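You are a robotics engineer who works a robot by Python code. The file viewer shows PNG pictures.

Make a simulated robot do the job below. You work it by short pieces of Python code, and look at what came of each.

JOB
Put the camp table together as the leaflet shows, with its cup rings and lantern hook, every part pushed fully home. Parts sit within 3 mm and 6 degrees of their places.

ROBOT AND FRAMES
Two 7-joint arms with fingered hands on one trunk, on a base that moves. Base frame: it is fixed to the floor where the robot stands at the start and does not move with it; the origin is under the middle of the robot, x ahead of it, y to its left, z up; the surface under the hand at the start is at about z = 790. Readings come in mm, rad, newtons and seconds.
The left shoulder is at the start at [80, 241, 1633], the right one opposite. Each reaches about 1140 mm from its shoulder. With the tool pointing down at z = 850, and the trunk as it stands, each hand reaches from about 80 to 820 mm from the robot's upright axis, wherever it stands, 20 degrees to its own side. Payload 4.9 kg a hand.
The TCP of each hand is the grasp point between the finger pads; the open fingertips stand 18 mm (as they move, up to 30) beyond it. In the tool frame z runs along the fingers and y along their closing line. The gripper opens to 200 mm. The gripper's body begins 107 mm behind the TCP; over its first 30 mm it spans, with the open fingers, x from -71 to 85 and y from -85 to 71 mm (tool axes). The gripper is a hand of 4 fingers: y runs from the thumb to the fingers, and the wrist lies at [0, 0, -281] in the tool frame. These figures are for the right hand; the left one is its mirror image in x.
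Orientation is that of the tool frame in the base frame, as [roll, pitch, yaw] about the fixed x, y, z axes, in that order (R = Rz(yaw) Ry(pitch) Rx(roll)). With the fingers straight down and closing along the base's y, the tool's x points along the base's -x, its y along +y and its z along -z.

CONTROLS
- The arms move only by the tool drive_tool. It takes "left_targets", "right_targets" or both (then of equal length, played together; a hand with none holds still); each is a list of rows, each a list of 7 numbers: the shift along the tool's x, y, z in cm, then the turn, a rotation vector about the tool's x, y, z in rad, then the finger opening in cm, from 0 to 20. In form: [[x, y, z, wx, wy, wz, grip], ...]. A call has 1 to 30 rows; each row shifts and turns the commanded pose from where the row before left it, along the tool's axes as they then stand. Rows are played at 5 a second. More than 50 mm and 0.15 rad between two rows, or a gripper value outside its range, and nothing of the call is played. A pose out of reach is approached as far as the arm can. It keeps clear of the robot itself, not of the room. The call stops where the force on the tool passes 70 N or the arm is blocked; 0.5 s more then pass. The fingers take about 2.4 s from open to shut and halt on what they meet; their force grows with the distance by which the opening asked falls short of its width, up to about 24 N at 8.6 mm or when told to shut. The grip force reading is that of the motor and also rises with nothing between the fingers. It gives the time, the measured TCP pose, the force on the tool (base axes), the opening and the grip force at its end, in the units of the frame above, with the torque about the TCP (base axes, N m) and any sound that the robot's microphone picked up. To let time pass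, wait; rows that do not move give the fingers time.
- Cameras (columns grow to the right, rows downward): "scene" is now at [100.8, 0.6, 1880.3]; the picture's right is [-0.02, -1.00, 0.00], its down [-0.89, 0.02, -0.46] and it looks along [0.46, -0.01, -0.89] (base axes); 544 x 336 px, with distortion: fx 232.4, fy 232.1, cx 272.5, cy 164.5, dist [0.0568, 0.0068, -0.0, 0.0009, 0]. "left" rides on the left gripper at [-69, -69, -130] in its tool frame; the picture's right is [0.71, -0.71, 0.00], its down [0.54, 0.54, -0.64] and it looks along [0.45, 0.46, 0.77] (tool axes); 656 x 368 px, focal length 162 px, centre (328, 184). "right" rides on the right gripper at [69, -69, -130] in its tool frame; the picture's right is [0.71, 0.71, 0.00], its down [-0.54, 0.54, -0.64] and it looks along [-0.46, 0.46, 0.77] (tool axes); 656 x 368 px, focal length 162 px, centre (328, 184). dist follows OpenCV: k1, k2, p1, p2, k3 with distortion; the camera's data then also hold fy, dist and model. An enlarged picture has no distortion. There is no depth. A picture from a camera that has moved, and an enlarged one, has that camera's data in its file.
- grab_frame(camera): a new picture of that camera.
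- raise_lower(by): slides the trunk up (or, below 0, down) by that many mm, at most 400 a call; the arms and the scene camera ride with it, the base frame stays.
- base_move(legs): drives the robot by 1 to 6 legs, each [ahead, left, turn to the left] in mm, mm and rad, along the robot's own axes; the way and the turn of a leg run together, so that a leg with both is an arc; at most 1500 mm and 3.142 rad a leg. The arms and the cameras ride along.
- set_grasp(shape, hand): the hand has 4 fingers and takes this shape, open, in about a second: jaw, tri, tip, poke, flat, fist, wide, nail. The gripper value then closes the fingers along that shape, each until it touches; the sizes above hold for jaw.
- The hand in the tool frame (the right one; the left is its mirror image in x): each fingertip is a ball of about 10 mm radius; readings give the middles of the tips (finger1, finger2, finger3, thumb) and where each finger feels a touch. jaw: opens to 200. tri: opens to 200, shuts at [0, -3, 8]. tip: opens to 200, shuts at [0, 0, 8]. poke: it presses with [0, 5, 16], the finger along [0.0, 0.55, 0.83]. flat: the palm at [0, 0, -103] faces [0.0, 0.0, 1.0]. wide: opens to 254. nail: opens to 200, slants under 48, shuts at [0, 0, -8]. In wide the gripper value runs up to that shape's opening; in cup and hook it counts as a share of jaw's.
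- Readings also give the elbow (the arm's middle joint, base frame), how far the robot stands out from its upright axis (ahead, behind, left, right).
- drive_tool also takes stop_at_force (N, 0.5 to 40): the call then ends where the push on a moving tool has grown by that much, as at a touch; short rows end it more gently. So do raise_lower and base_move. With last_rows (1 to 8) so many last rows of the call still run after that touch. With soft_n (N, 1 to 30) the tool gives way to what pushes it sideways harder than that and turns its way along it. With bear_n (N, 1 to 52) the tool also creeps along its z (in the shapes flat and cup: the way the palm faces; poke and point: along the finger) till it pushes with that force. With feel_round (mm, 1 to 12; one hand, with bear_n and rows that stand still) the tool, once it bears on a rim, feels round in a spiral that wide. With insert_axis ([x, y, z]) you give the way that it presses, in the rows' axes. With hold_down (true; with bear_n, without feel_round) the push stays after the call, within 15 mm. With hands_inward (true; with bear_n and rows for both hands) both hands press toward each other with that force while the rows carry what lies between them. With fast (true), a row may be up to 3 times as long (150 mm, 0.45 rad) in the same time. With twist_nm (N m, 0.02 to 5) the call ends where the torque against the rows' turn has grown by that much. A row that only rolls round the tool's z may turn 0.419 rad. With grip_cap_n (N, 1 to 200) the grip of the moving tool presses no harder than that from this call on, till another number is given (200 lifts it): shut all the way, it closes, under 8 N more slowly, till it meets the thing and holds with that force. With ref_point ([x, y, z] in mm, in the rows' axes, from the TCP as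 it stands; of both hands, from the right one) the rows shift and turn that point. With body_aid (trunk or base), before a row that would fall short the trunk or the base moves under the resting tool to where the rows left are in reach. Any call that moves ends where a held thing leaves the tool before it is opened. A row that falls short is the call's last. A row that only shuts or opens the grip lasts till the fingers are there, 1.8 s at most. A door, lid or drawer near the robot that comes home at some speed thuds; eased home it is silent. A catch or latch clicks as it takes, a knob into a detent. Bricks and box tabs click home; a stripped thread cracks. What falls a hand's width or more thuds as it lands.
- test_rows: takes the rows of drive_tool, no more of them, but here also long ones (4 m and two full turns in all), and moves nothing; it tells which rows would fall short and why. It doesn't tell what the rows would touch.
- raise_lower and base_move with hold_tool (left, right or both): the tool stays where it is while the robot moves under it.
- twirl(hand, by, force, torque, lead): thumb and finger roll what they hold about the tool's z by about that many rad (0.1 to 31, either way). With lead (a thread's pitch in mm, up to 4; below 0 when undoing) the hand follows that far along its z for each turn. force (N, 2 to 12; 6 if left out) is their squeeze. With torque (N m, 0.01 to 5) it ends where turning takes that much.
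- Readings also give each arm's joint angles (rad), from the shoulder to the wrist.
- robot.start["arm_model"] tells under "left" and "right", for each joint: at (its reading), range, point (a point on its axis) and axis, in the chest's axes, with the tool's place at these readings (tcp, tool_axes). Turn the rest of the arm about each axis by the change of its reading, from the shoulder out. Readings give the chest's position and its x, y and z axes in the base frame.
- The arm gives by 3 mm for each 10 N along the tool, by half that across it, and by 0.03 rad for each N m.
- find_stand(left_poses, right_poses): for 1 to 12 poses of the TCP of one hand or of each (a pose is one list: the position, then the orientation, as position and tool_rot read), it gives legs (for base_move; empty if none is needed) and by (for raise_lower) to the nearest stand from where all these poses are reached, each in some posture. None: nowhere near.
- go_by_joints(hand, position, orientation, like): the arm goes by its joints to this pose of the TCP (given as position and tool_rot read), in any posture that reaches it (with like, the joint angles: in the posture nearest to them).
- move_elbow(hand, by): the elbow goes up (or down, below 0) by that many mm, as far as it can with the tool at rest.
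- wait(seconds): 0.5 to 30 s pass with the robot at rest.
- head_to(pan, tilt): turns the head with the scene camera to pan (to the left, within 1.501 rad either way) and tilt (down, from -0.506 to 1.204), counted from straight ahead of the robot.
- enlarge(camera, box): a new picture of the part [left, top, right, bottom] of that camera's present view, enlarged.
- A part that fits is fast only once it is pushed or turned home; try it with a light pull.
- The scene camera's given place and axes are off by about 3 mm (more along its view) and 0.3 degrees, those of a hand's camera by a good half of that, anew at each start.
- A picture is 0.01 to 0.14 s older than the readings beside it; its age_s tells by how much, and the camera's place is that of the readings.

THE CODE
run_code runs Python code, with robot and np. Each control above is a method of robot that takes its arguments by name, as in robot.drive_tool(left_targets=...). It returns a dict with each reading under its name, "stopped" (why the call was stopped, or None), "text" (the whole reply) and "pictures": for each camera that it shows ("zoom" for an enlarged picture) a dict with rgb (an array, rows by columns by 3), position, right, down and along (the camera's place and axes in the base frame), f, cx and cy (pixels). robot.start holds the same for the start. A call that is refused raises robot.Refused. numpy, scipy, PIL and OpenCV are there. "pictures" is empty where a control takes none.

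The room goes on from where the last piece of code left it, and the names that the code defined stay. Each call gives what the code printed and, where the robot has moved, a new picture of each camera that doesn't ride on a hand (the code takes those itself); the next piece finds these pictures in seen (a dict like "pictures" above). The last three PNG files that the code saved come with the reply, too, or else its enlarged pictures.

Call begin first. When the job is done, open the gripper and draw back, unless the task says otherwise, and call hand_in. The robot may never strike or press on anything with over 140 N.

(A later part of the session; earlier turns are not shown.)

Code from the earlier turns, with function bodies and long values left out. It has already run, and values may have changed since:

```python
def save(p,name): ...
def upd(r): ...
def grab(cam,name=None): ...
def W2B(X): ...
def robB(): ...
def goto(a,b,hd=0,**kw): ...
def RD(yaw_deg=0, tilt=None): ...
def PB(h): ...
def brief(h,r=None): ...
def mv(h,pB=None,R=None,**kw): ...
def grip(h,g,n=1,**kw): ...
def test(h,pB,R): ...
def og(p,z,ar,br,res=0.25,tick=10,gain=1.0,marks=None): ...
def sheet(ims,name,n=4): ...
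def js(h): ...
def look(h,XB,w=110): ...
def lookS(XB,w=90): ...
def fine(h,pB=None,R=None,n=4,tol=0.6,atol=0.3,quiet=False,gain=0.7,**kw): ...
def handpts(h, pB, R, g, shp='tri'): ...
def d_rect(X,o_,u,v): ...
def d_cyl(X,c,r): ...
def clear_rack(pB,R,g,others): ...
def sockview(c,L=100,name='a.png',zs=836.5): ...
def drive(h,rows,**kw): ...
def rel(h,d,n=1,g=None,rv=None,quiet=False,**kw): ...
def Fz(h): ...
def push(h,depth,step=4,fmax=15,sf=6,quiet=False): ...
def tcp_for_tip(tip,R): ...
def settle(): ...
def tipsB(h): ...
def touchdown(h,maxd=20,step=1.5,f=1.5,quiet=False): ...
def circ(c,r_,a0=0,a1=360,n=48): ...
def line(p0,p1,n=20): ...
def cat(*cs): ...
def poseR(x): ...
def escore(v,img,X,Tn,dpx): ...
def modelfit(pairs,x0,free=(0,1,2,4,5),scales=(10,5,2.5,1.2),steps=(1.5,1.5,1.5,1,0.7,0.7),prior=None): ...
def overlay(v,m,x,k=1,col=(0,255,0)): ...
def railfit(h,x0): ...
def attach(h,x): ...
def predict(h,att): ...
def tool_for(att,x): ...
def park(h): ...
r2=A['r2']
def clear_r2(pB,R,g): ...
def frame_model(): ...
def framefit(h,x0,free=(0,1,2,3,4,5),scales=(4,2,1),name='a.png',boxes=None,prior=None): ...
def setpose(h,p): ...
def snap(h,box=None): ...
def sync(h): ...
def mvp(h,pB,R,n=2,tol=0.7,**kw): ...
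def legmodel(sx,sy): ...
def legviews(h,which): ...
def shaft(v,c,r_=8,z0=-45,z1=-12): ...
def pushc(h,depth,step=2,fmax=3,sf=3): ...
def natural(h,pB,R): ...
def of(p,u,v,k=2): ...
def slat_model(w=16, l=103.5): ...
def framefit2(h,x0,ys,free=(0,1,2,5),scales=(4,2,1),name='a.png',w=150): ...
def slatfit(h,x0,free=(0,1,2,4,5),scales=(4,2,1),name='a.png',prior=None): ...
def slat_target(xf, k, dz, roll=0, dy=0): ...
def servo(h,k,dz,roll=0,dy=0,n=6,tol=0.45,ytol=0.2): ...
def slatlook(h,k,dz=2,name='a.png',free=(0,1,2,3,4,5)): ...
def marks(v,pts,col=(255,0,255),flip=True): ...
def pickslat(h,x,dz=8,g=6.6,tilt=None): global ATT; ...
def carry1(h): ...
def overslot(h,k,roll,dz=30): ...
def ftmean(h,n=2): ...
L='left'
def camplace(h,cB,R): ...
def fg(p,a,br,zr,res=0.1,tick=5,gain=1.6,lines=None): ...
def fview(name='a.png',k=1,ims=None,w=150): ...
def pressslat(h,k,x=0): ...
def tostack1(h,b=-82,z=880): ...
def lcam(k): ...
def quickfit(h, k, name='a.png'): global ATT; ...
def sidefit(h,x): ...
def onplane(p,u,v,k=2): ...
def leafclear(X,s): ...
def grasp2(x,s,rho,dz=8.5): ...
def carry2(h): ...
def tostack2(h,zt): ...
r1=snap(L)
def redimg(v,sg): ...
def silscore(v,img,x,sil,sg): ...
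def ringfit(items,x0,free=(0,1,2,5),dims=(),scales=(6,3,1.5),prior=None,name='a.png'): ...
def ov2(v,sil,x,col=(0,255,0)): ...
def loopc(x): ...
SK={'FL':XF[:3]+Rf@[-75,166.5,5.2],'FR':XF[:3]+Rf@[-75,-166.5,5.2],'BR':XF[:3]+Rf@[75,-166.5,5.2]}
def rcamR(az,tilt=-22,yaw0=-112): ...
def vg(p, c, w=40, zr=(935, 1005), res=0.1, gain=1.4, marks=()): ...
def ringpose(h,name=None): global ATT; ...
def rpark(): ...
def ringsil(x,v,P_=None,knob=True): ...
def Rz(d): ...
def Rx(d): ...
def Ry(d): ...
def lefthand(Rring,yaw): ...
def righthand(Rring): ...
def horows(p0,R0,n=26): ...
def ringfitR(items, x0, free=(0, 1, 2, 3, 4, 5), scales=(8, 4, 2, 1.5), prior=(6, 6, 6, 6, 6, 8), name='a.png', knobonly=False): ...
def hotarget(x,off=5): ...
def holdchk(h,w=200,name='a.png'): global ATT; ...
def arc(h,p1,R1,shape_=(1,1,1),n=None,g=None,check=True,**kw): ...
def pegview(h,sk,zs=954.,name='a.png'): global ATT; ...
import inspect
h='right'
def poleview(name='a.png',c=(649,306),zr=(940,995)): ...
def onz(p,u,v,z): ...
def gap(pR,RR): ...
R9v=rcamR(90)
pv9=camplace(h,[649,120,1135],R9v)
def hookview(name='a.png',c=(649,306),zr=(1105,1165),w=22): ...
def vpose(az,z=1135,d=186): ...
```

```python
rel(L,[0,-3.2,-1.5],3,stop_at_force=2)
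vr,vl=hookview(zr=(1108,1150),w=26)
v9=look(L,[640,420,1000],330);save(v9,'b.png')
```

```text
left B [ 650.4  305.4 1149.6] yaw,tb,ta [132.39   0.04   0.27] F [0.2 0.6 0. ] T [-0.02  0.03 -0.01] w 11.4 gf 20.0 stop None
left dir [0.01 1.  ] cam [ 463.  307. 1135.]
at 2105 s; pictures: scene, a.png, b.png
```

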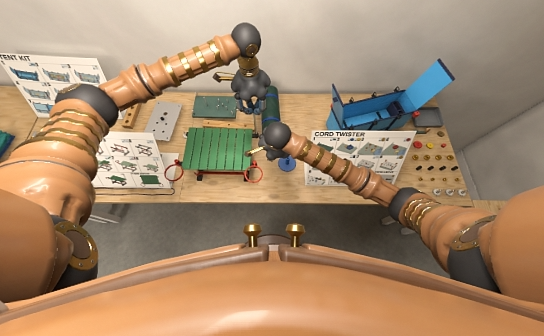

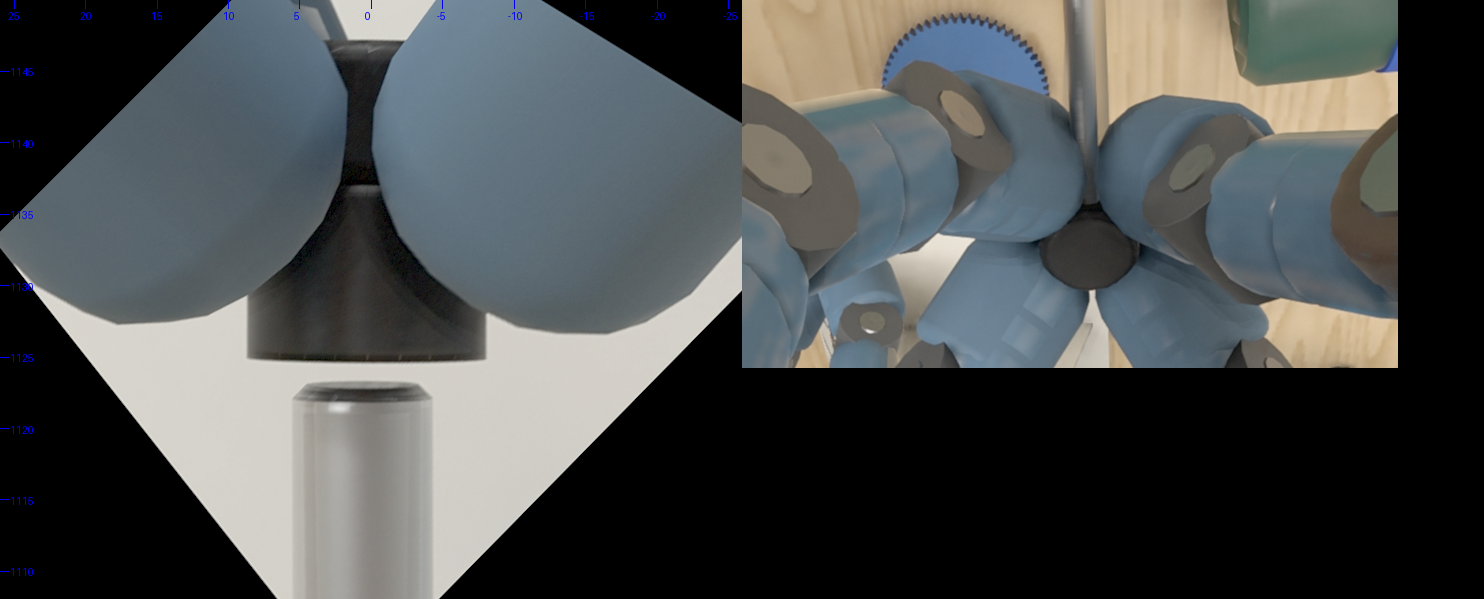

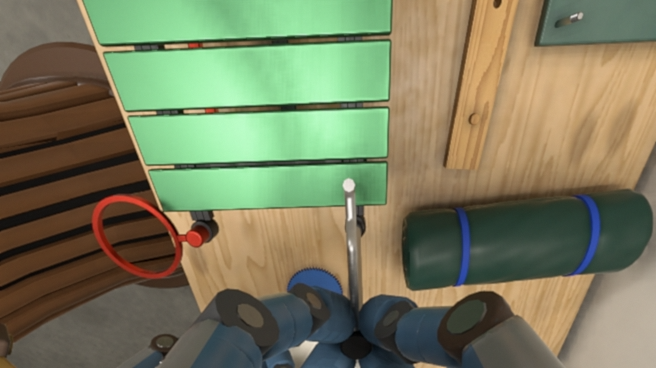

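```python
e0=onz(v9,386.5,200,955);e1=onz(v9,391.5,4,955);print(e0,e1,np.degrees(np.arctan2(-(e1-e0)[0],(e1-e0)[1])))
e0=onz(v9,165,210,955);e1=onz(v9,382,204.5,955);print(e0,e1,np.degrees(np.arctan2((e1-e0)[1],(e1-e0)[0])))
zt=PB(L)[2]
c_=onz(v9,355.5,345,zt-1.5);t_=onz(v9,348.5,185,zt-7);print(c_,t_,np.degrees(np.arctan2(-(t_-c_)[0],(t_-c_)[1])))
w=look(L,PB(L)+[0,35,-5],200)
save(og(w,zt-6,(625,675),(285,390),res=0.12,tick=5,gain=1.6),'a.png')
```

```text
[681.39442312 329.29859418 955.        ] [682.6870333  450.69953141 955.        ] -0.6100307881445131
[473.79561142 329.89331199 955.        ] [677.28008026 325.66918053 955.        ] -1.1892315385979488
[ 651.77793621  307.22303573 1149.64601935] [ 652.26528979  377.48926156 1144.14601935] -0.39738657945915873
Traceback (most recent call last):
  File "code291", line 6, in <module>
    save(og(w,zt-6,(625,675),(285,390),res=0.12,tick=5,gain=1.6),'a.png')
    ~~~~^^^^^^^^^^^^^^^^^^^^^^^^^^^^^^^^^^^^^^^^^^^^^^^^^^^^^^^^^^^^^^^^^
  File "code1", line 7, in save
    Image.fromarray(np.asarray(p['rgb']).astype(np.uint8)).save(name)
                               ~^^^^^^^
IndexError: only integers, slices (`:`), ellipsis (`...`), numpy.newaxis (`None`) and integer or boolean arrays are valid indices
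at 2105 s; pictures: 3971_zoom.png
```

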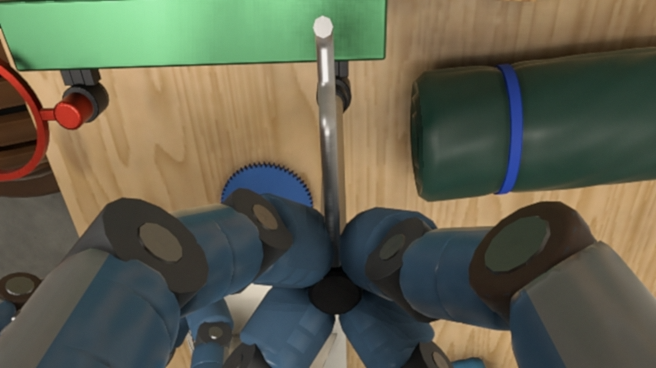

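```python
rel(L,[0,0.25,0],1)
hd=pushc(L,7.5,step=1.5,fmax=2.5,sf=3);print(hd)
print(ftmean(L))
vr,vl=hookview(zr=(1103,1145),w=26)
```

```text
left B [ 650.3  305.4 1149.6] yaw,tb,ta [132.39   0.04   0.27] F [-0.6  0.7  0.3] T [ 0.02 -0.   -0.05] w 11.3 gf 19.7 stop None
  z [ 651.1  305.2 1149.7] F [-0.7 -0.3 -0.4] T [-0.01 -0.   -0.03] 
  z [ 650.7  304.5 1148. ] F [ 0.2  0.8 -0.1] T [ 0.03 -0.    0.  ] 
  z [ 650.9  304.5 1146.3] F [0.1 0.6 0.7] T [0.03 0.03 0.  ] 
  z [ 651.   304.8 1145.3] F [-1.1  1.2  0.4] T [0.05 0.03 0.02] 
  z [ 651.1  303.2 1144.7] F [-0.8  1.2  1.1] T [0.07 0.01 0.  ] 
[]
(array([-0.63411426,  1.95010233,  0.7       ]), array([0.03067901, 0.01959077, 0.015     ]))
left dir [0.01 1.  ] cam [ 463.  307. 1135.]
at 2113 s; pictures: scene, a.png
```

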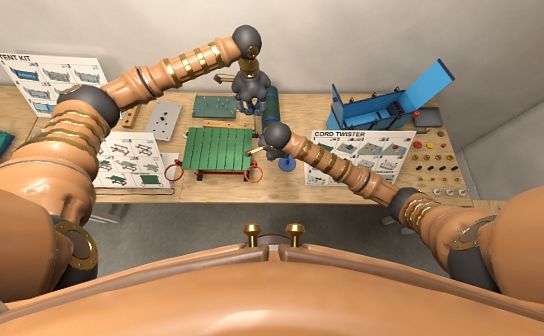

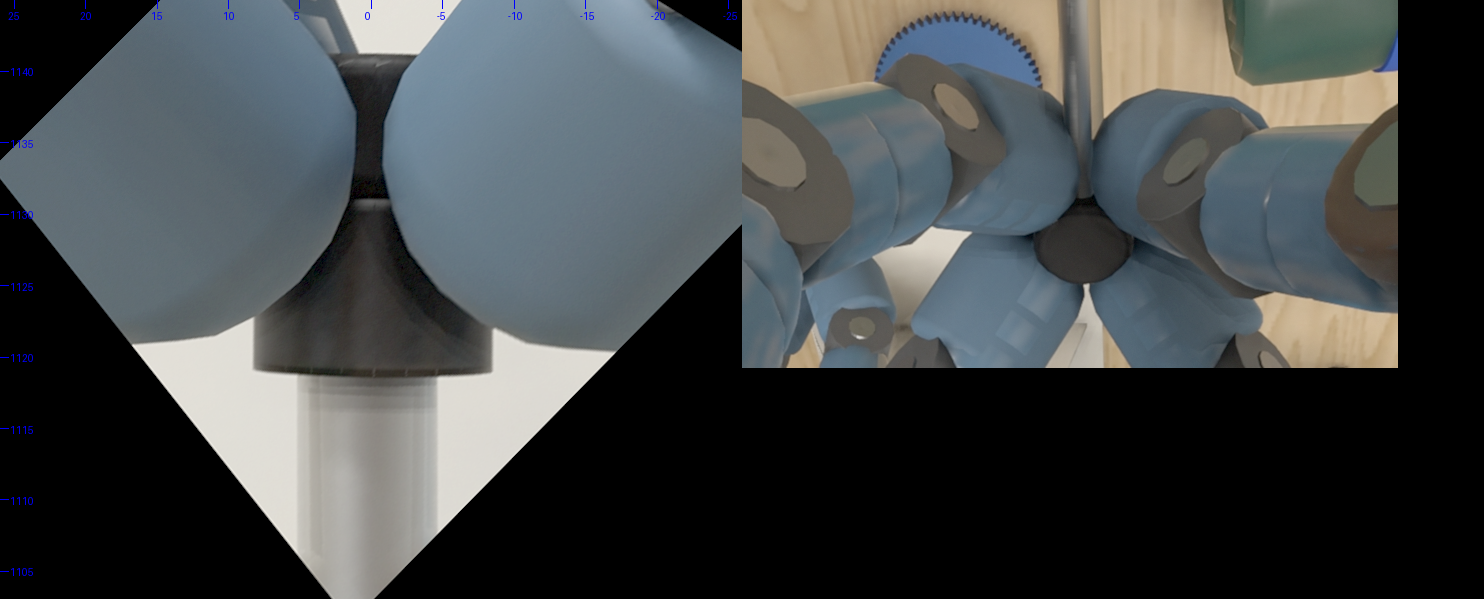

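```python
rel(L,[-0.2,0.8,0],1);print(ftmean(L))
hd=pushc(L,10,step=1.5,fmax=2.5,sf=3);print(hd)
print(ftmean(L))
vr,vl=hookview(zr=(1100,1142),w=26)
```

```text
left B [ 650.   305.4 1142. ] yaw,tb,ta [132.39   0.04   0.27] F [-1.6  0.1  0.2] T [0.05 0.   0.01] w 11.5 gf 20.2 stop None
(array([-0.9138301 ,  0.61434074,  0.4       ]), array([0.00100387, 0.03160684, 0.025     ]))
  z [ 652.3  304.5 1142.5] F [-1.6  0.6  0.9] T [0.01 0.04 0.  ] 
  z [ 650.5  304.7 1141.7] F [-0.2  1.   0.7] T [0.   0.02 0.  ] 
  z [ 649.5  304.4 1140.2] F [ 0.2  0.6 -0.2] T [ 0.03 -0.01  0.  ] 
  z [ 649.8  304.8 1138. ] F [-0.2  0.2 -0.2] T [ 0.01 -0.03  0.  ] 
  z [ 650.   304.1 1136.8] F [ 0.1  0.7 -0.3] T [-0.03 -0.03  0.  ] 
  >> heard: snap
  z [ 650.   304.6 1136.5] F [-0.2  0.1  0.4] T [-0.02 -0.05  0.  ] STOP
['snap']
(array([-0.94820516,  0.03011616, -0.6       ]), array([0.00815268, 0.00765074, 0.01      ]))
left dir [0.01 1.  ] cam [ 463.  307. 1135.]
at 2122 s; pictures: scene, a.png
```

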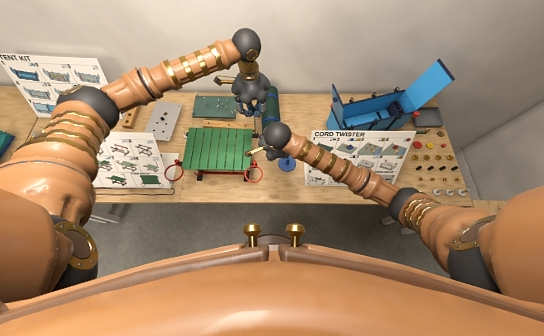

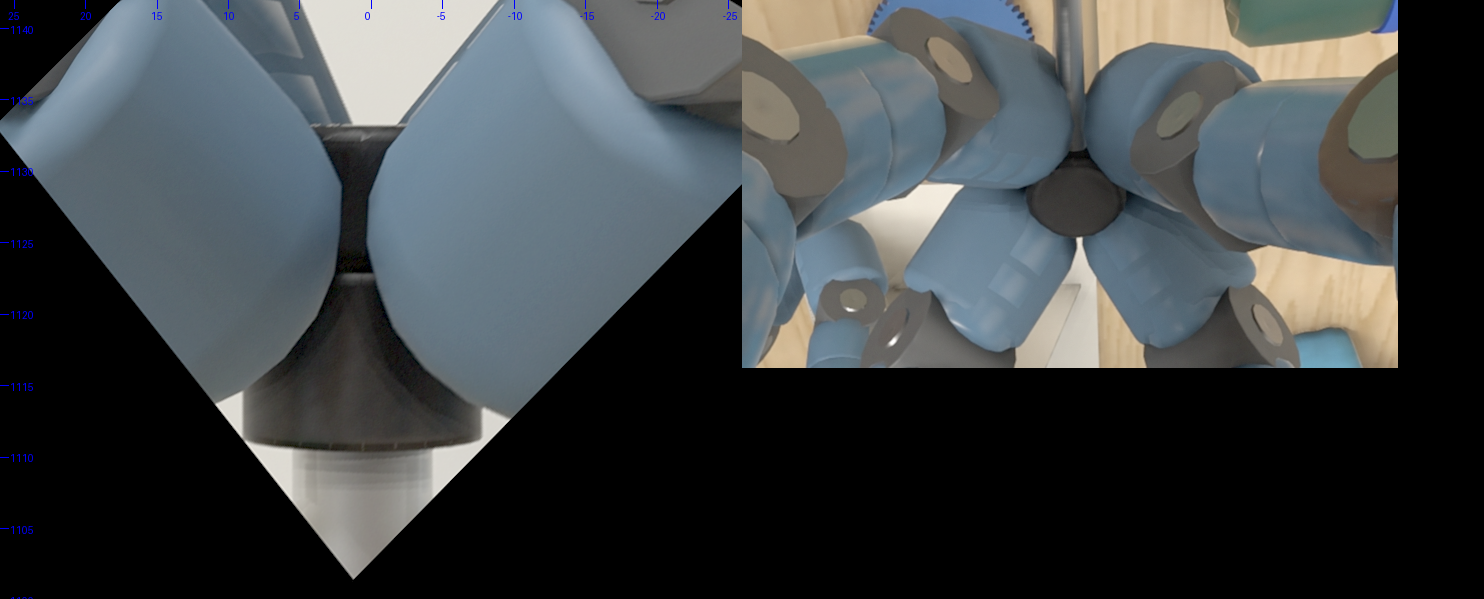

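```python
grip(L,4.0,4);brief(L)
rel(L,[0,0,60],6,stop_at_force=3)
sync(L);sync(h)
vr=look(h,[649,335,1120],260)
vl=look(L,[649,345,1128],150)
sheet([fg(vr,649,(280,400),(1080,1160),res=0.15,tick=10),vl['rgb']],'a.png',2)
```

```text
left B [ 650.6  305.7 1135.9] yaw,tb,ta [132.39   0.04   0.27] F [ 0.5 -0.5 -0.6] T [-0.    0.01  0.  ] w 40.6 gf 0.1 stop None
left B [ 649.5  305.5 1194.9] yaw,tb,ta [132.39  -0.03   0.18] F [ 0.6 -0.1  0.1] T [-0.01  0.03 -0.04] w 40.6 gf 0.0 stop None
at 2129 s; pictures: scene, a.png
```

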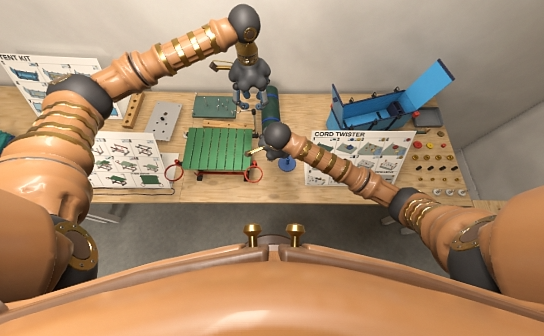

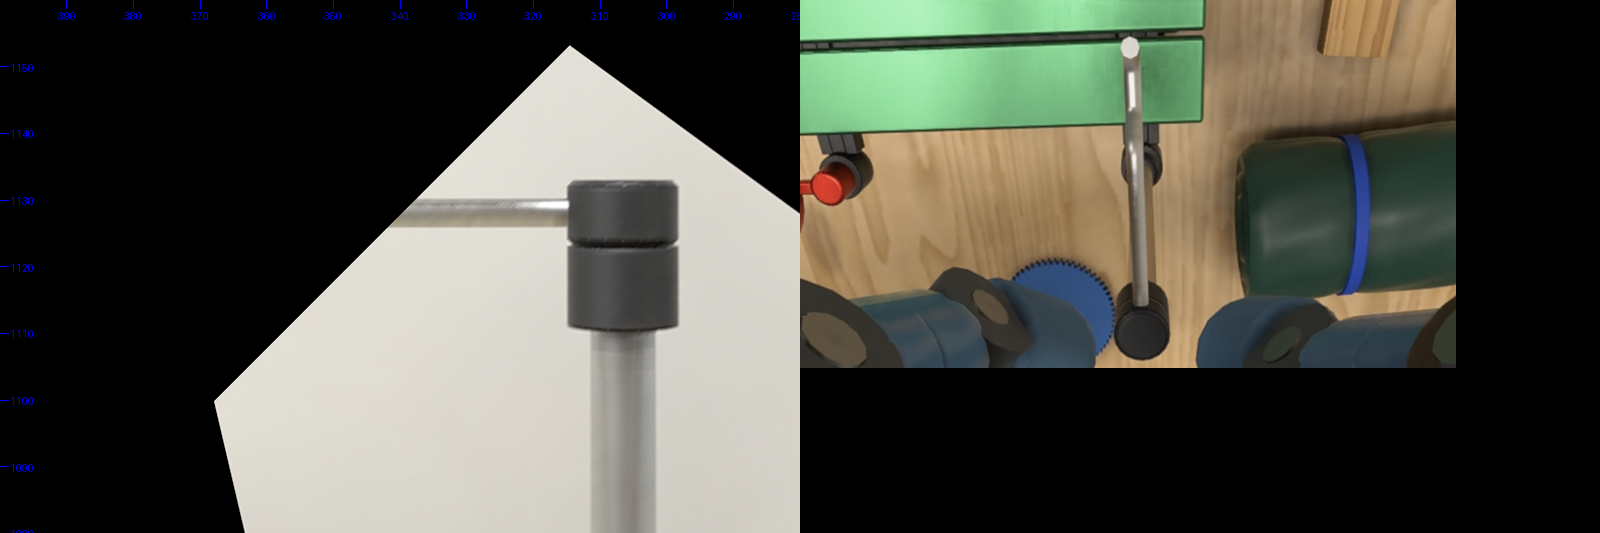

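```python
rel(L,[0,0,40],2)
arc(h,[500,150,1120],rcamR(0))
arc(h,[500,-60,1200],RD(-80))
grip(L,16,4)
arc(L,[640,473,1240],RD(-135))
sync(L)
vt=look(L,[550,473,960],330);save(vt,'a.png')
sheet([og(vt,975,(385,700),(245,700),res=0.4,tick=20,gain=1.2)],'b.png',1)
z=lookS([570,473,960],130);save(z,'c.png')
```

```text
left B [ 648.1  306.  1236.2] yaw,tb,ta [132.56  -0.11   0.02] F [-0.2 -0.2  0.1] T [-0.02 -0.02  0.  ] w 40.6 gf 0.0 stop None
right B [ 499.1  150.4 1120. ] yaw,tb,ta [-111.83  -22.41    0.17] F [ 0.5 -0.2  0.3] T [0.01 0.   0.03] w 14.6 gf 0.0 stop None
right [1.089, 0.613, -1.944, 2.297, 0.244, -1.798, 1.464] elbow [ 221. -206. 1254.]
right B [ 499.5  -61.6 1201.5] yaw,tb,ta [-80.19   0.37  -0.06] F [-0.3  0.1  0. ] T [-0.01 -0.    0.03] w 14.6 gf 0.0 stop None
right [1.255, 1.161, -1.73, 2.243, 1.155, -1.71, 0.824] elbow [ 241. -384. 1447.]
left B [ 640.3  472.1 1241.3] yaw,tb,ta [-134.91    0.15   -0.1 ] F [ 0.3 -0.   0.4] T [-0.01 -0.03 -0.03] w 159.5 gf 0.1 stop None
left [0.915, 1.189, -1.508, 1.892, 1.223, -1.74, 0.148] elbow [ 360.  777. 1465.]
at 2143 s; pictures: scene, a.png, b.png, c.png
```

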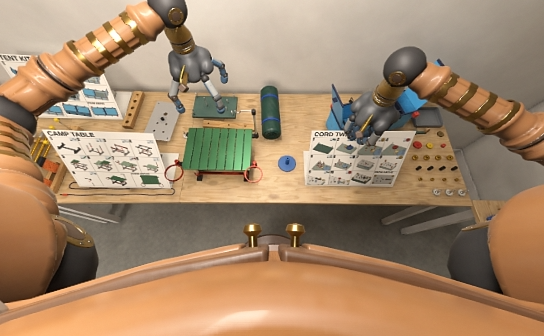

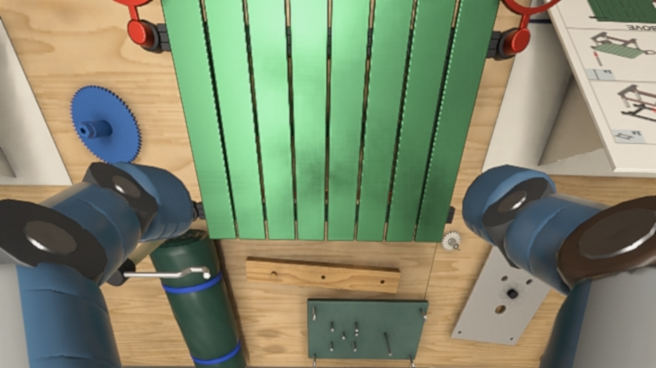

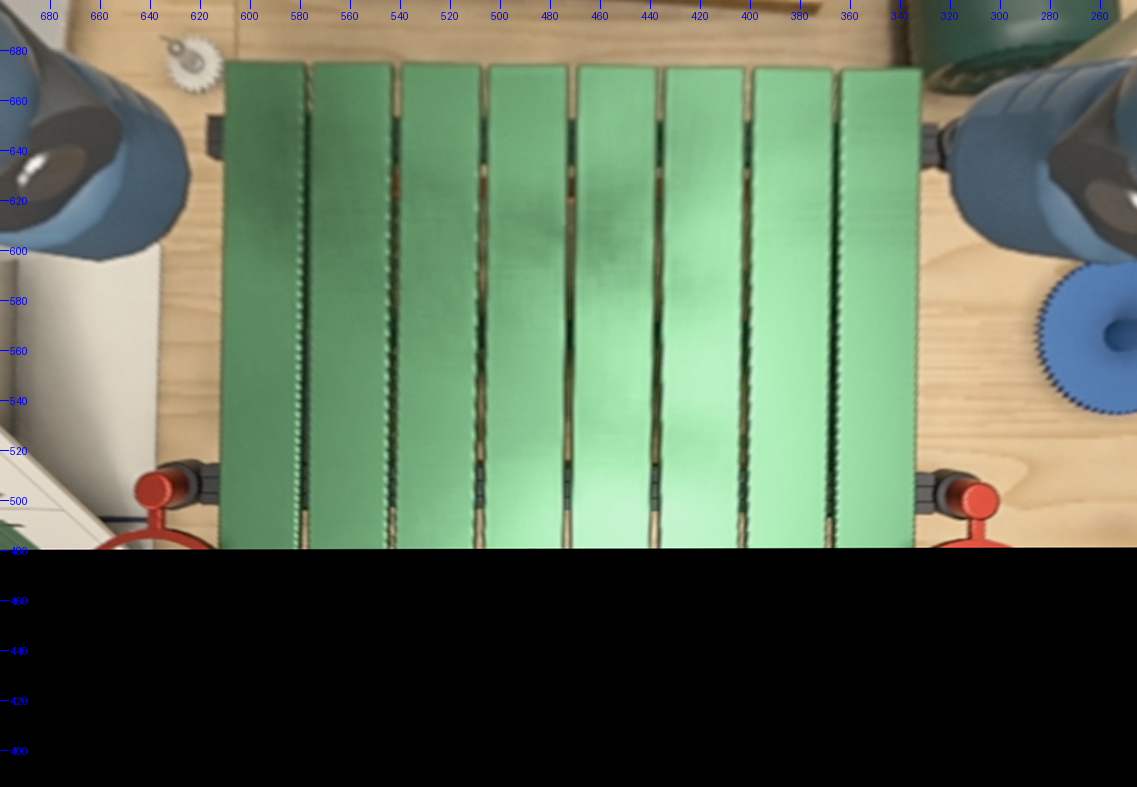

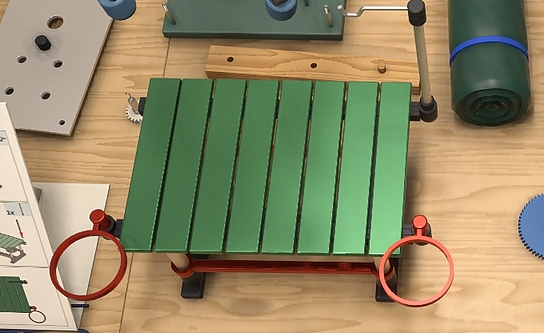

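```python
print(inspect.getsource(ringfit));print(SK)
grip(L,9,3)
arc(L,[540,600,1130],RD(-135))
sync(L);r1=look(L,[470,640,975],130)
arc(h,[520,240,1120],RD(-45));grip(h,9,3)
sync(h);r2=look(h,[470,308,975],130)
sheet([og(r1,980,(390,530),(580,700),res=0.2,tick=10,gain=1.3),og(r2,980,(390,530),(250,370),res=0.2,tick=10,gain=1.3)],'a.png',2)
```

```text
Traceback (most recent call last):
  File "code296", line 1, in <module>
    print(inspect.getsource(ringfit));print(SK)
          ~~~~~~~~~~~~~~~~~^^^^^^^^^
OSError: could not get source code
at 2143 s; pictures: none, as the robot has not moved
```

```python
print(SK)
grip(L,9,3)
arc(L,[540,600,1130],RD(-135))
sync(L);r1=look(L,[470,640,975],150)
arc(h,[520,200,1120],RD(-10));grip(h,9,3)
sync(h);r2=look(h,[470,308,975],150)
sheet([og(r1,980,(390,530),(580,700),res=0.2,tick=10,gain=1.3),og(r2,980,(390,530),(250,370),res=0.2,tick=10,gain=1.3)],'a.png',2)
```

```text
{'FL': array([504.01782194, 641.30075084, 950.97902161]), 'FR': array([499.15347961, 308.336281  , 950.97902161]), 'BR': array([649.13747503, 306.14513581, 950.97902161])}
left B [ 538.6  598.2 1127.9] yaw,tb,ta [-135.02    0.23   -0.18] F [-0.2  0.5 -0.6] T [ 0.02  0.02 -0.04] w 90.0 gf 0.0 stop None
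left [1.34, 1.101, -1.784, 2.025, 1.061, -1.599, -0.058] elbow [ 202.  847. 1419.]
right B [ 520.2  201.9 1118.4] yaw,tb,ta [-9.95  0.14 -0.13] F [-0.7  0.5 -0.3] T [ 0.   -0.01  0.01] w 14.6 gf 0.1 stop None
right [0.6, 1.161, -1.827, 1.991, 1.091, -1.522, 0.063] elbow [ 431. -204. 1440.]
at 2155 s; pictures: scene, a.png
```

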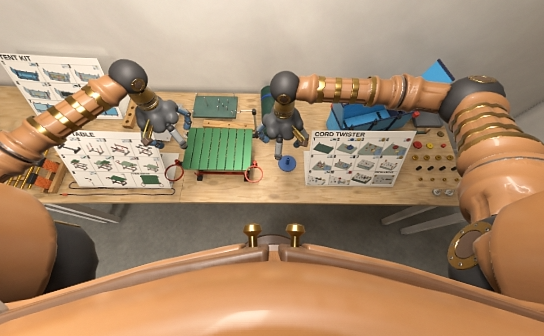

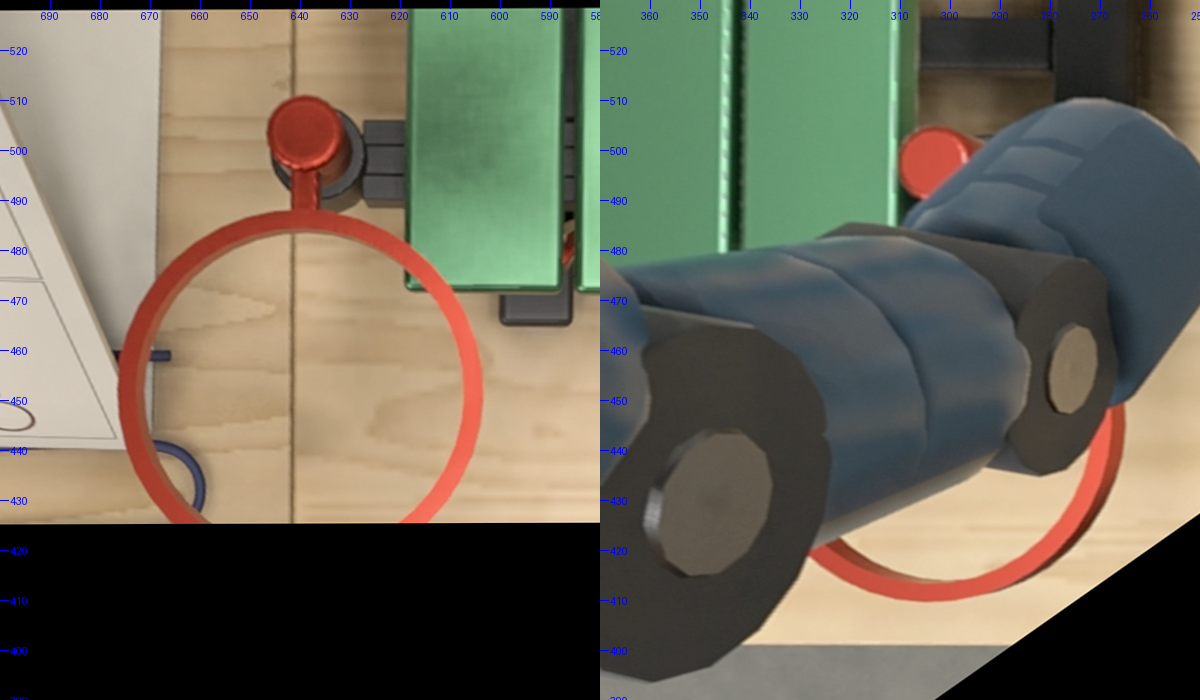

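```python
arc(h,[510,290,1120],RD(-45))
sync(h);r2=look(h,[460,308,975],170)
sheet([og(r2,980,(395,530),(250,370),res=0.2,tick=10,gain=1.3)],'b.png',1)
grip(h,1.5,3)
arc(h,[520,150,1150],RD(-70))
arc(L,[560,640,1180],RD(-120))
r=goto(-260,300);print(r['stopped'])
brief(h);brief(L);js(h)
```

```text
right B [ 509.9  288.2 1117.2] yaw,tb,ta [-44.67  -0.02  -0.31] F [-0.2  0.3 -0.4] T [-0.02  0.03  0.01] w 89.5 gf 0.0 stop None
right [0.407, 1.026, -1.686, 1.895, 1.016, -1.644, 0.71] elbow [ 441. -121. 1393.]
right B [ 519.1  149.9 1151.3] yaw,tb,ta [-70.22   0.01   0.3 ] F [-0.7 -0.   0.4] T [ 0.03 -0.03 -0.02] w 13.7 gf 0.0 stop None
right [0.766, 1.011, -1.696, 2.089, 1.019, -1.735, 0.967] elbow [ 374. -239. 1382.]
left B [ 560.6  640.  1180.2] yaw,tb,ta [-119.78   -0.11    0.27] F [-0.3 -0.1  0.5] T [ 0.   -0.04  0.  ] w 90.0 gf 0.1 stop None
left [1.342, 1.129, -1.653, 1.998, 1.126, -1.681, 0.126] elbow [ 204.  858. 1436.]
base [-263.324  297.004    0.005] None
None
right B [ 261.6  216.3 1151.8] yaw,tb,ta [-70.11  -0.14   0.23] F [-1.3  0.   0.9] T [ 0.02  0.01 -0.01] w 13.7 gf 0.1 stop None
left B [ 304.2  706.7 1181.9] yaw,tb,ta [-119.72   -0.11    0.27] F [-0.3  0.  -0.3] T [0.01 0.03 0.  ] w 90.0 gf 0.0 stop None
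right [0.766, 1.009, -1.702, 2.084, 1.016, -1.731, 0.963] elbow [ 121. -174. 1386.]
at 2166 s; pictures: scene, b.png
```

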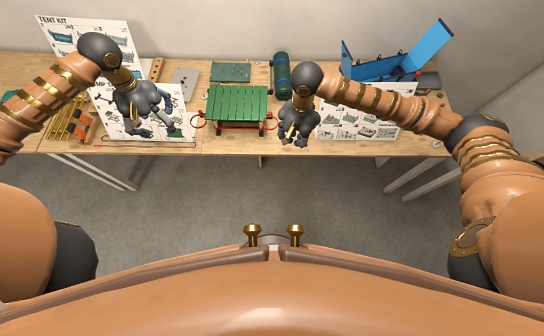

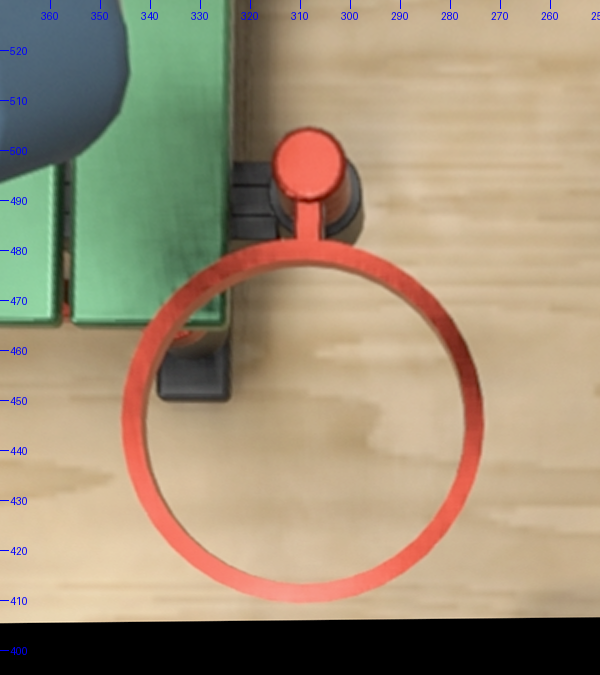

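```python
R0v=rcamR(0);pv=camplace(h,[215,470,962],R0v);print(pv)
arc(h,pv+[-10,-60,130],R0v)
arc(h,pv,R0v)
sync(h)
a1=look(h,[499,308,960],70);a2=look(h,[504,640,960],150);a3=look(h,[500,473,900],330)
sheet([vg(a2,[504,640],25,(925,995),0.12,gain=1.8),vg(a1,[499,308],25,(925,995),0.12,gain=1.8)],'a.png',2)
p=snap(h)
sheet([fg(p,500,(230,720),(780,1160),res=0.45,tick=20,gain=1.3)],'b.png',1)
```

```text
[298.81536461 380.81798298 856.18244907]
right B [289.5 320.  985.9] yaw,tb,ta [-112.13  -21.95    0.11] F [ 0.2 -0.  -0.4] T [ 0.01 -0.02  0.01] w 13.7 gf 0.1 stop None
right [0.677, 0.634, -1.862, 1.841, 0.234, -1.511, 1.676] elbow [  41.  -70. 1259.]
right B [297.4 381.7 855.5] yaw,tb,ta [-112.07  -21.95    0.13] F [ 0.2  0.1 -0.8] T [ 0.02 -0.01 -0.02] w 13.7 gf 0.0 stop None
right [0.379, 0.529, -1.714, 1.405, 0.152, -1.243, 1.723] elbow [  39.   11. 1240.]
left dir [-0.5   0.86] cam [215. 472. 961.]
left dir [0.5  0.87] cam [215. 472. 961.]
at 2171 s; pictures: scene, a.png, b.png
```

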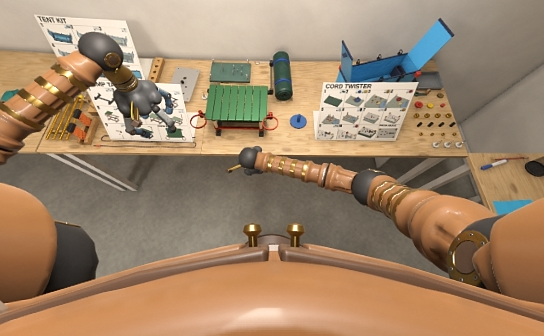

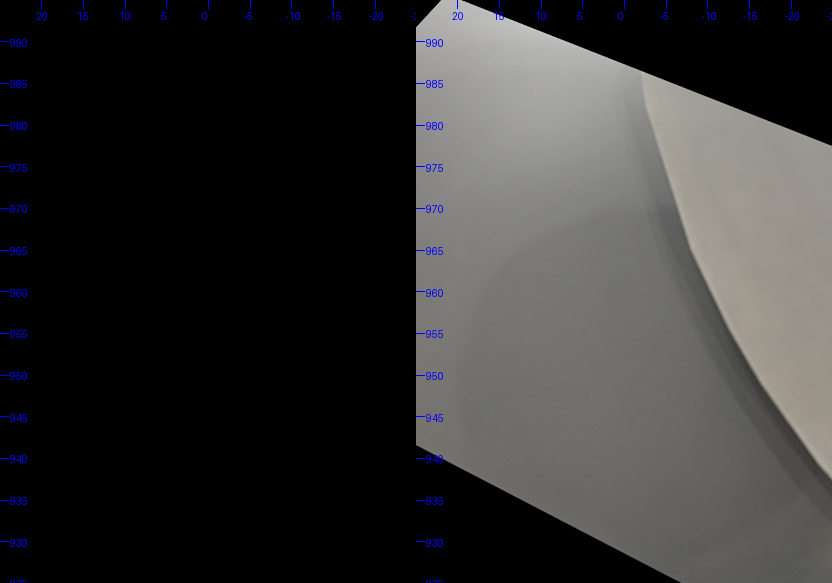

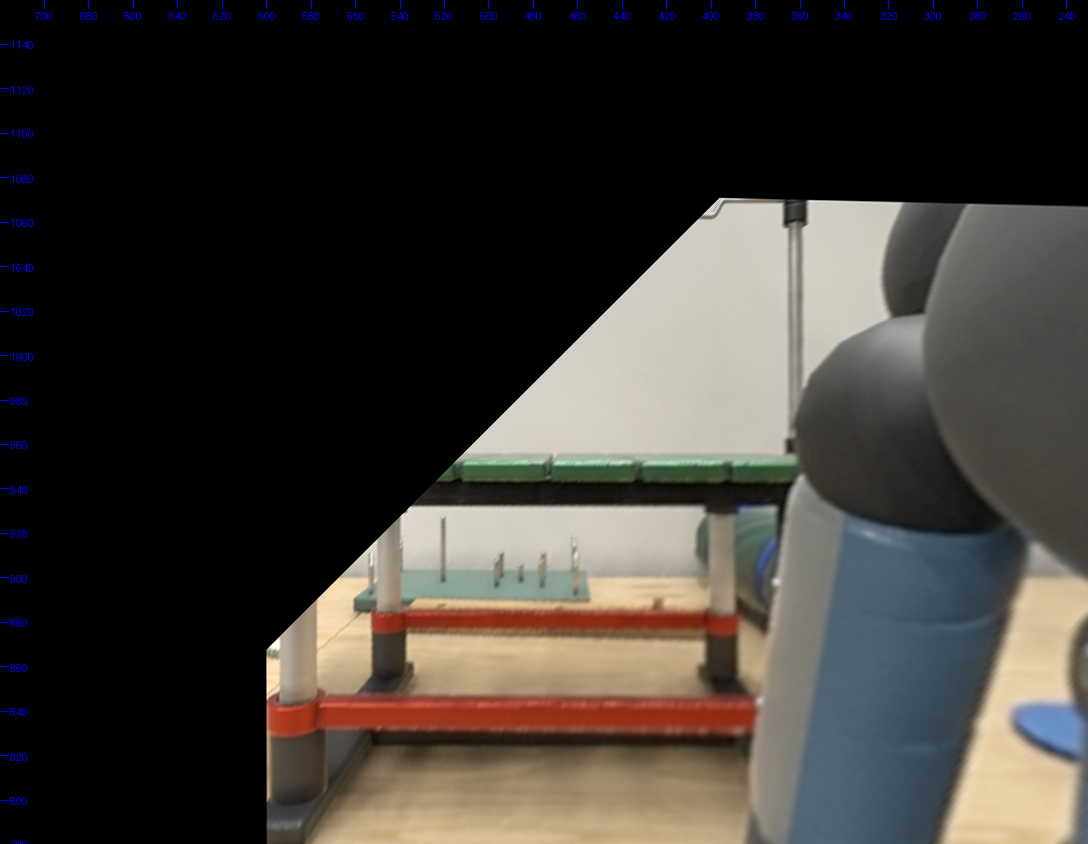

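```python
arc(h,camplace(h,[225,325,955],R0v),R0v)
Rl=RD(-68,(0,-22));grip(L,1.5,3)
pl=camplace(L,[225,625,955],Rl);print(pl)
arc(L,pl+[-20,0,150],Rl);arc(L,pl,Rl)
sync(h);sync(L)
a1=look(h,[499,308,945],90);a2=look(L,[504,640,945],90)
sheet([vg(a2,[504,640],35,(915,990),0.12,gain=1.8),vg(a1,[499,308],35,(915,990),0.12,gain=1.8)],'a.png',2)
a3=look(h,[500,340,860],130);a4=look(L,[504,600,860],130)
sheet([fg(a4,504,(540,660),(780,940),res=0.25,tick=10,gain=1.6),fg(a3,500,(290,410),(780,940),res=0.25,tick=10,gain=1.6)],'b.png',2)
```

```text
right B [309.  235.6 848.7] yaw,tb,ta [-111.91  -21.99   -0.19] F [-0.3  0.2 -0.3] T [ 0.01 -0.03 -0.01] w 13.7 gf 0.1 stop None
right [0.843, 0.63, -2.049, 1.567, 0.19, -1.15, 1.641] elbow [  12. -107. 1259.]
[308.7876523  714.75110988 849.5763292 ]
left B [288.  715.9 999.6] yaw,tb,ta [-68.   -22.07   0.01] F [-0.3  0.2  0. ] T [ 0.01 -0.01  0.03] w 14.2 gf 0.0 stop None
left [1.759, 0.829, -2.046, 1.967, 0.548, -1.169, 0.838] elbow [-207.  856. 1314.]
left B [311.8 714.1 849.8] yaw,tb,ta [-68.04 -21.81   0.03] F [-0.7  0.1 -0.1] T [-0.01  0.04 -0.04] w 14.2 gf 0.2 stop None
left [1.574, 0.773, -2.122, 1.564, 0.496, -0.845, 0.892] elbow [-149.  835. 1295.]
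left dir [-0.06  1.  ] cam [228. 623. 956.]
left dir [0.07 1.  ] cam [225. 326. 954.]
at 2181 s; pictures: scene, a.png, b.png
```

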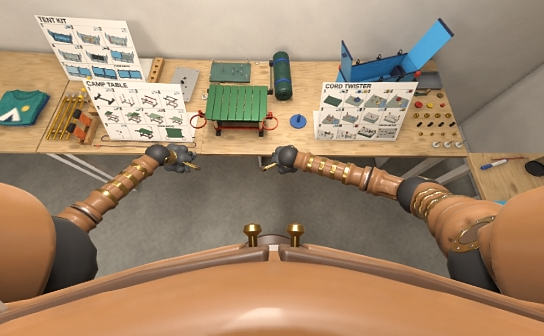

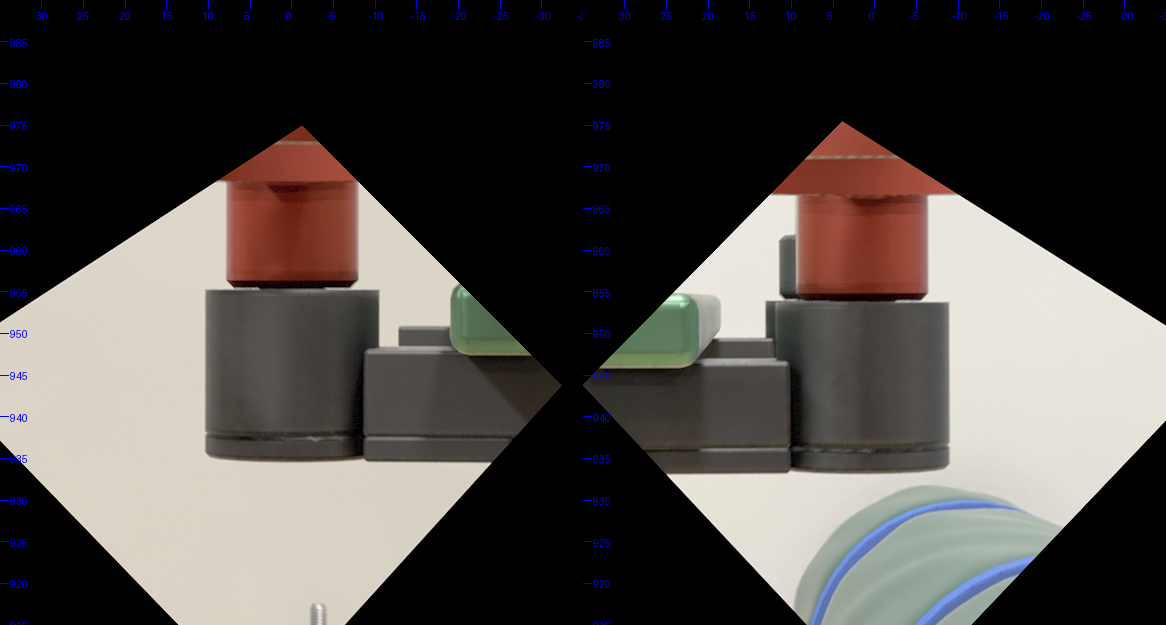

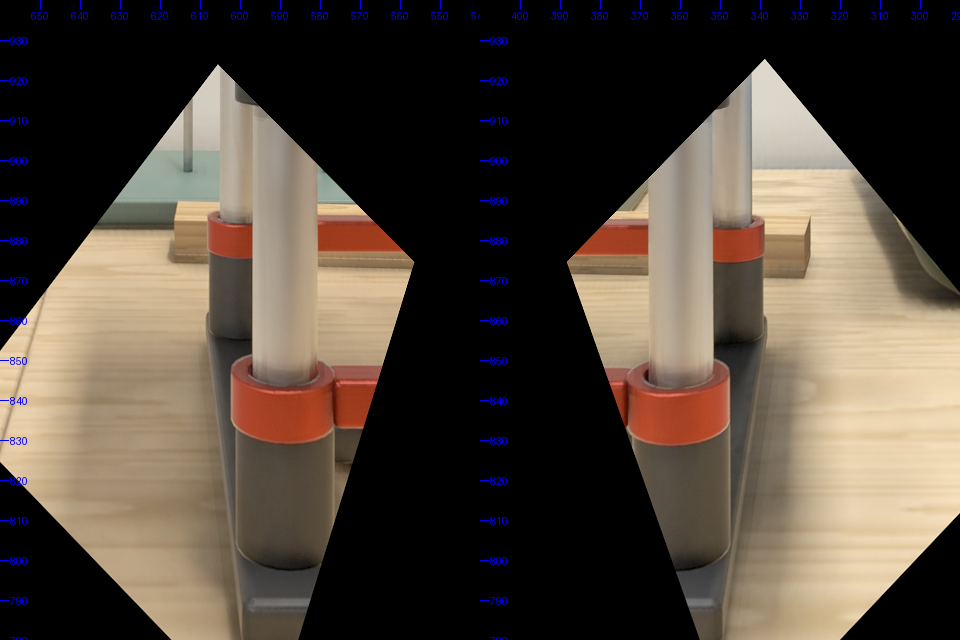

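```python
ra,rb,_=robB()
arc(h,[ra+450,rb-400,950],RD(-80));arc(L,[ra+450,rb+520,950],RD(-80))
arc(h,[ra+330,rb-620,950],RD(-80));arc(L,[ra+330,rb+640,950],RD(-70))
grip(h,12,4);grip(L,12,4)
p0=robot.start['pictures']['scene'];p1=grab('scene')
print(W2B(p0['position']),W2B(p1['position']))
i0=og(p0,795,(330,1080),(-700,1400),res=1.6,tick=100);i1=og(p1,795,(330,1080),(-700,1400),res=1.6,tick=100)
sheet([i0,i1],'a.png',1)
save(p0,'b.png')
```

```text
right B [ 185.4 -102.3  949.9] yaw,tb,ta [-80.25  -0.28   0.28] F [-0.5  0.7 -0.8] T [-0.02  0.   -0.04] w 13.7 gf 0.2 stop None
right [1.321, 1.292, -2.365, 1.918, 0.941, -0.979, 0.744] elbow [ -46. -347. 1478.]
left B [186.2 818.5 948.1] yaw,tb,ta [-79.73  -0.27  -0.01] F [-0.1 -0.4  0.1] T [ 0.01 -0.03  0.01] w 14.2 gf 0.2 stop None
left [1.613, 1.143, -2.162, 1.77, 0.977, -1.136, 0.599] elbow [-167.  937. 1428.]
right B [  66.3 -323.6  951.9] yaw,tb,ta [-80.25  -0.05  -0.11] F [ 0.1 -0.5 -0.1] T [-0.01  0.02  0.03] w 13.7 gf 0.0 stop None
right [1.667, 1.464, -2.482, 1.798, 1.133, -0.735, 0.215] elbow [-196. -388. 1549.]
left B [ 67.6 937.3 951.3] yaw,tb,ta [-70.05   0.12  -0.29] F [-0.3 -0.5  0. ] T [-0.02  0.   -0.02] w 14.2 gf 0.0 stop None
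left [1.845, 1.283, -2.264, 1.74, 1.096, -0.983, 0.49] elbow [-267.  951. 1479.]
[  96.41941132   29.39893062 1880.3       ] [-169.65908358  296.46482988 1875.4       ]
at 2199 s; pictures: scene, a.png, b.png
```

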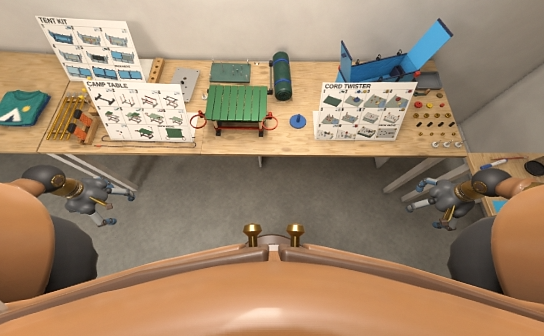

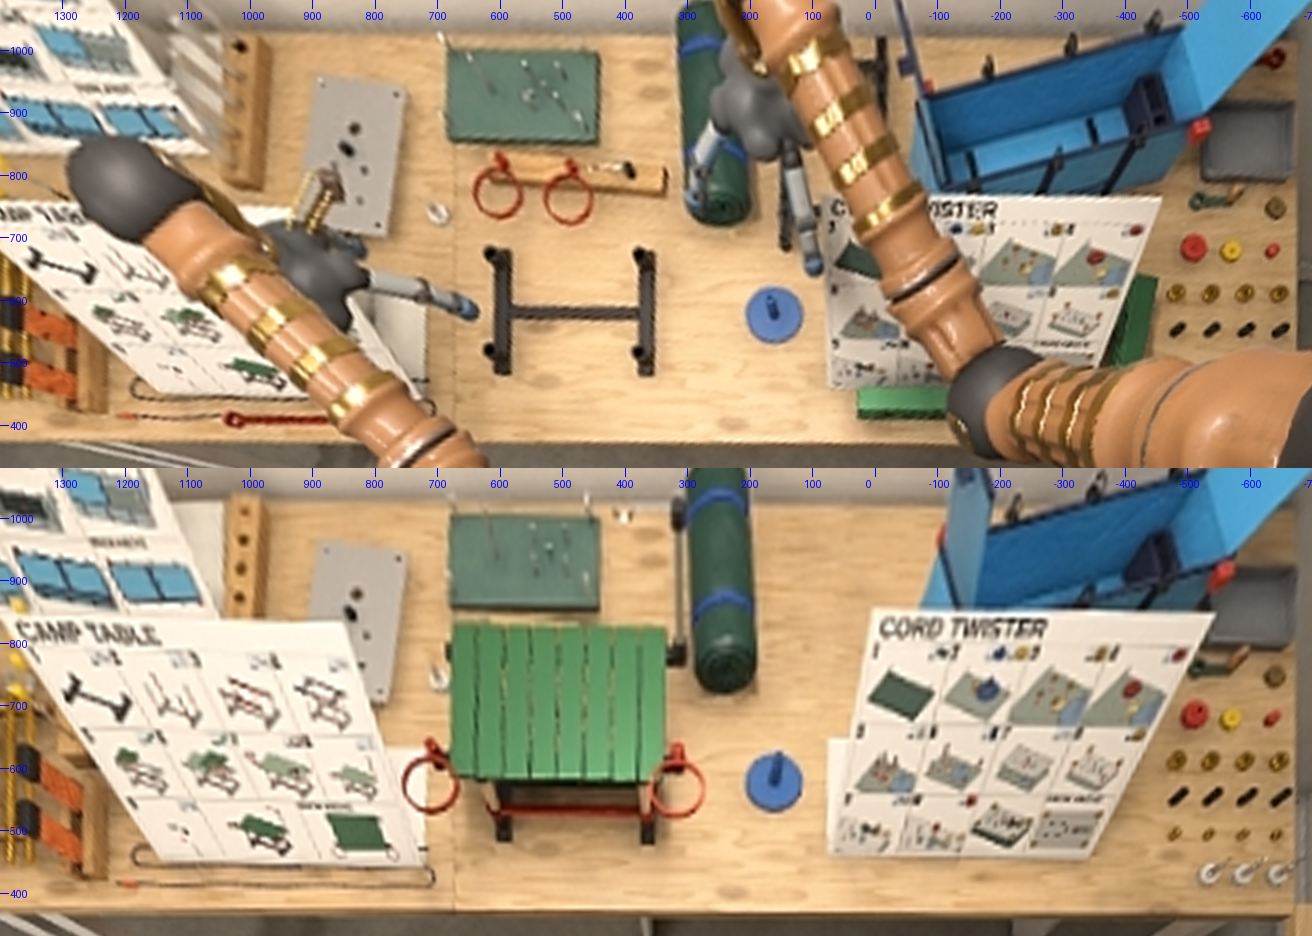

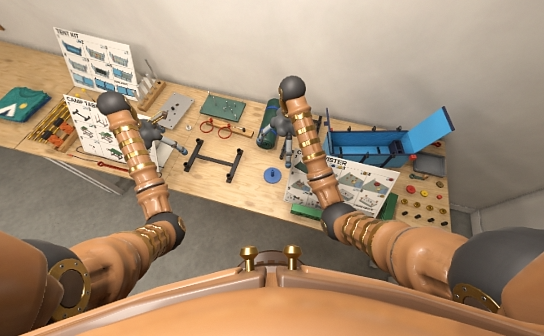

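```python
upd(robot.wait(seconds=2))
z=lookS([570,473,980],130);save(z,'a.png')
```

```text
at 2201 s; pictures: scene, a.png
```

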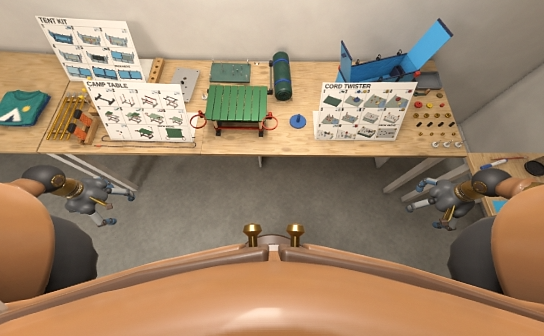

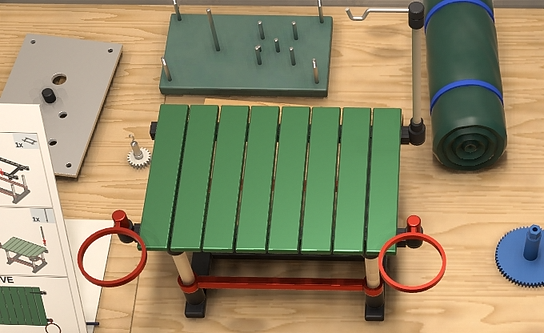

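Request:
hand_in()

```text
Handed in.
```

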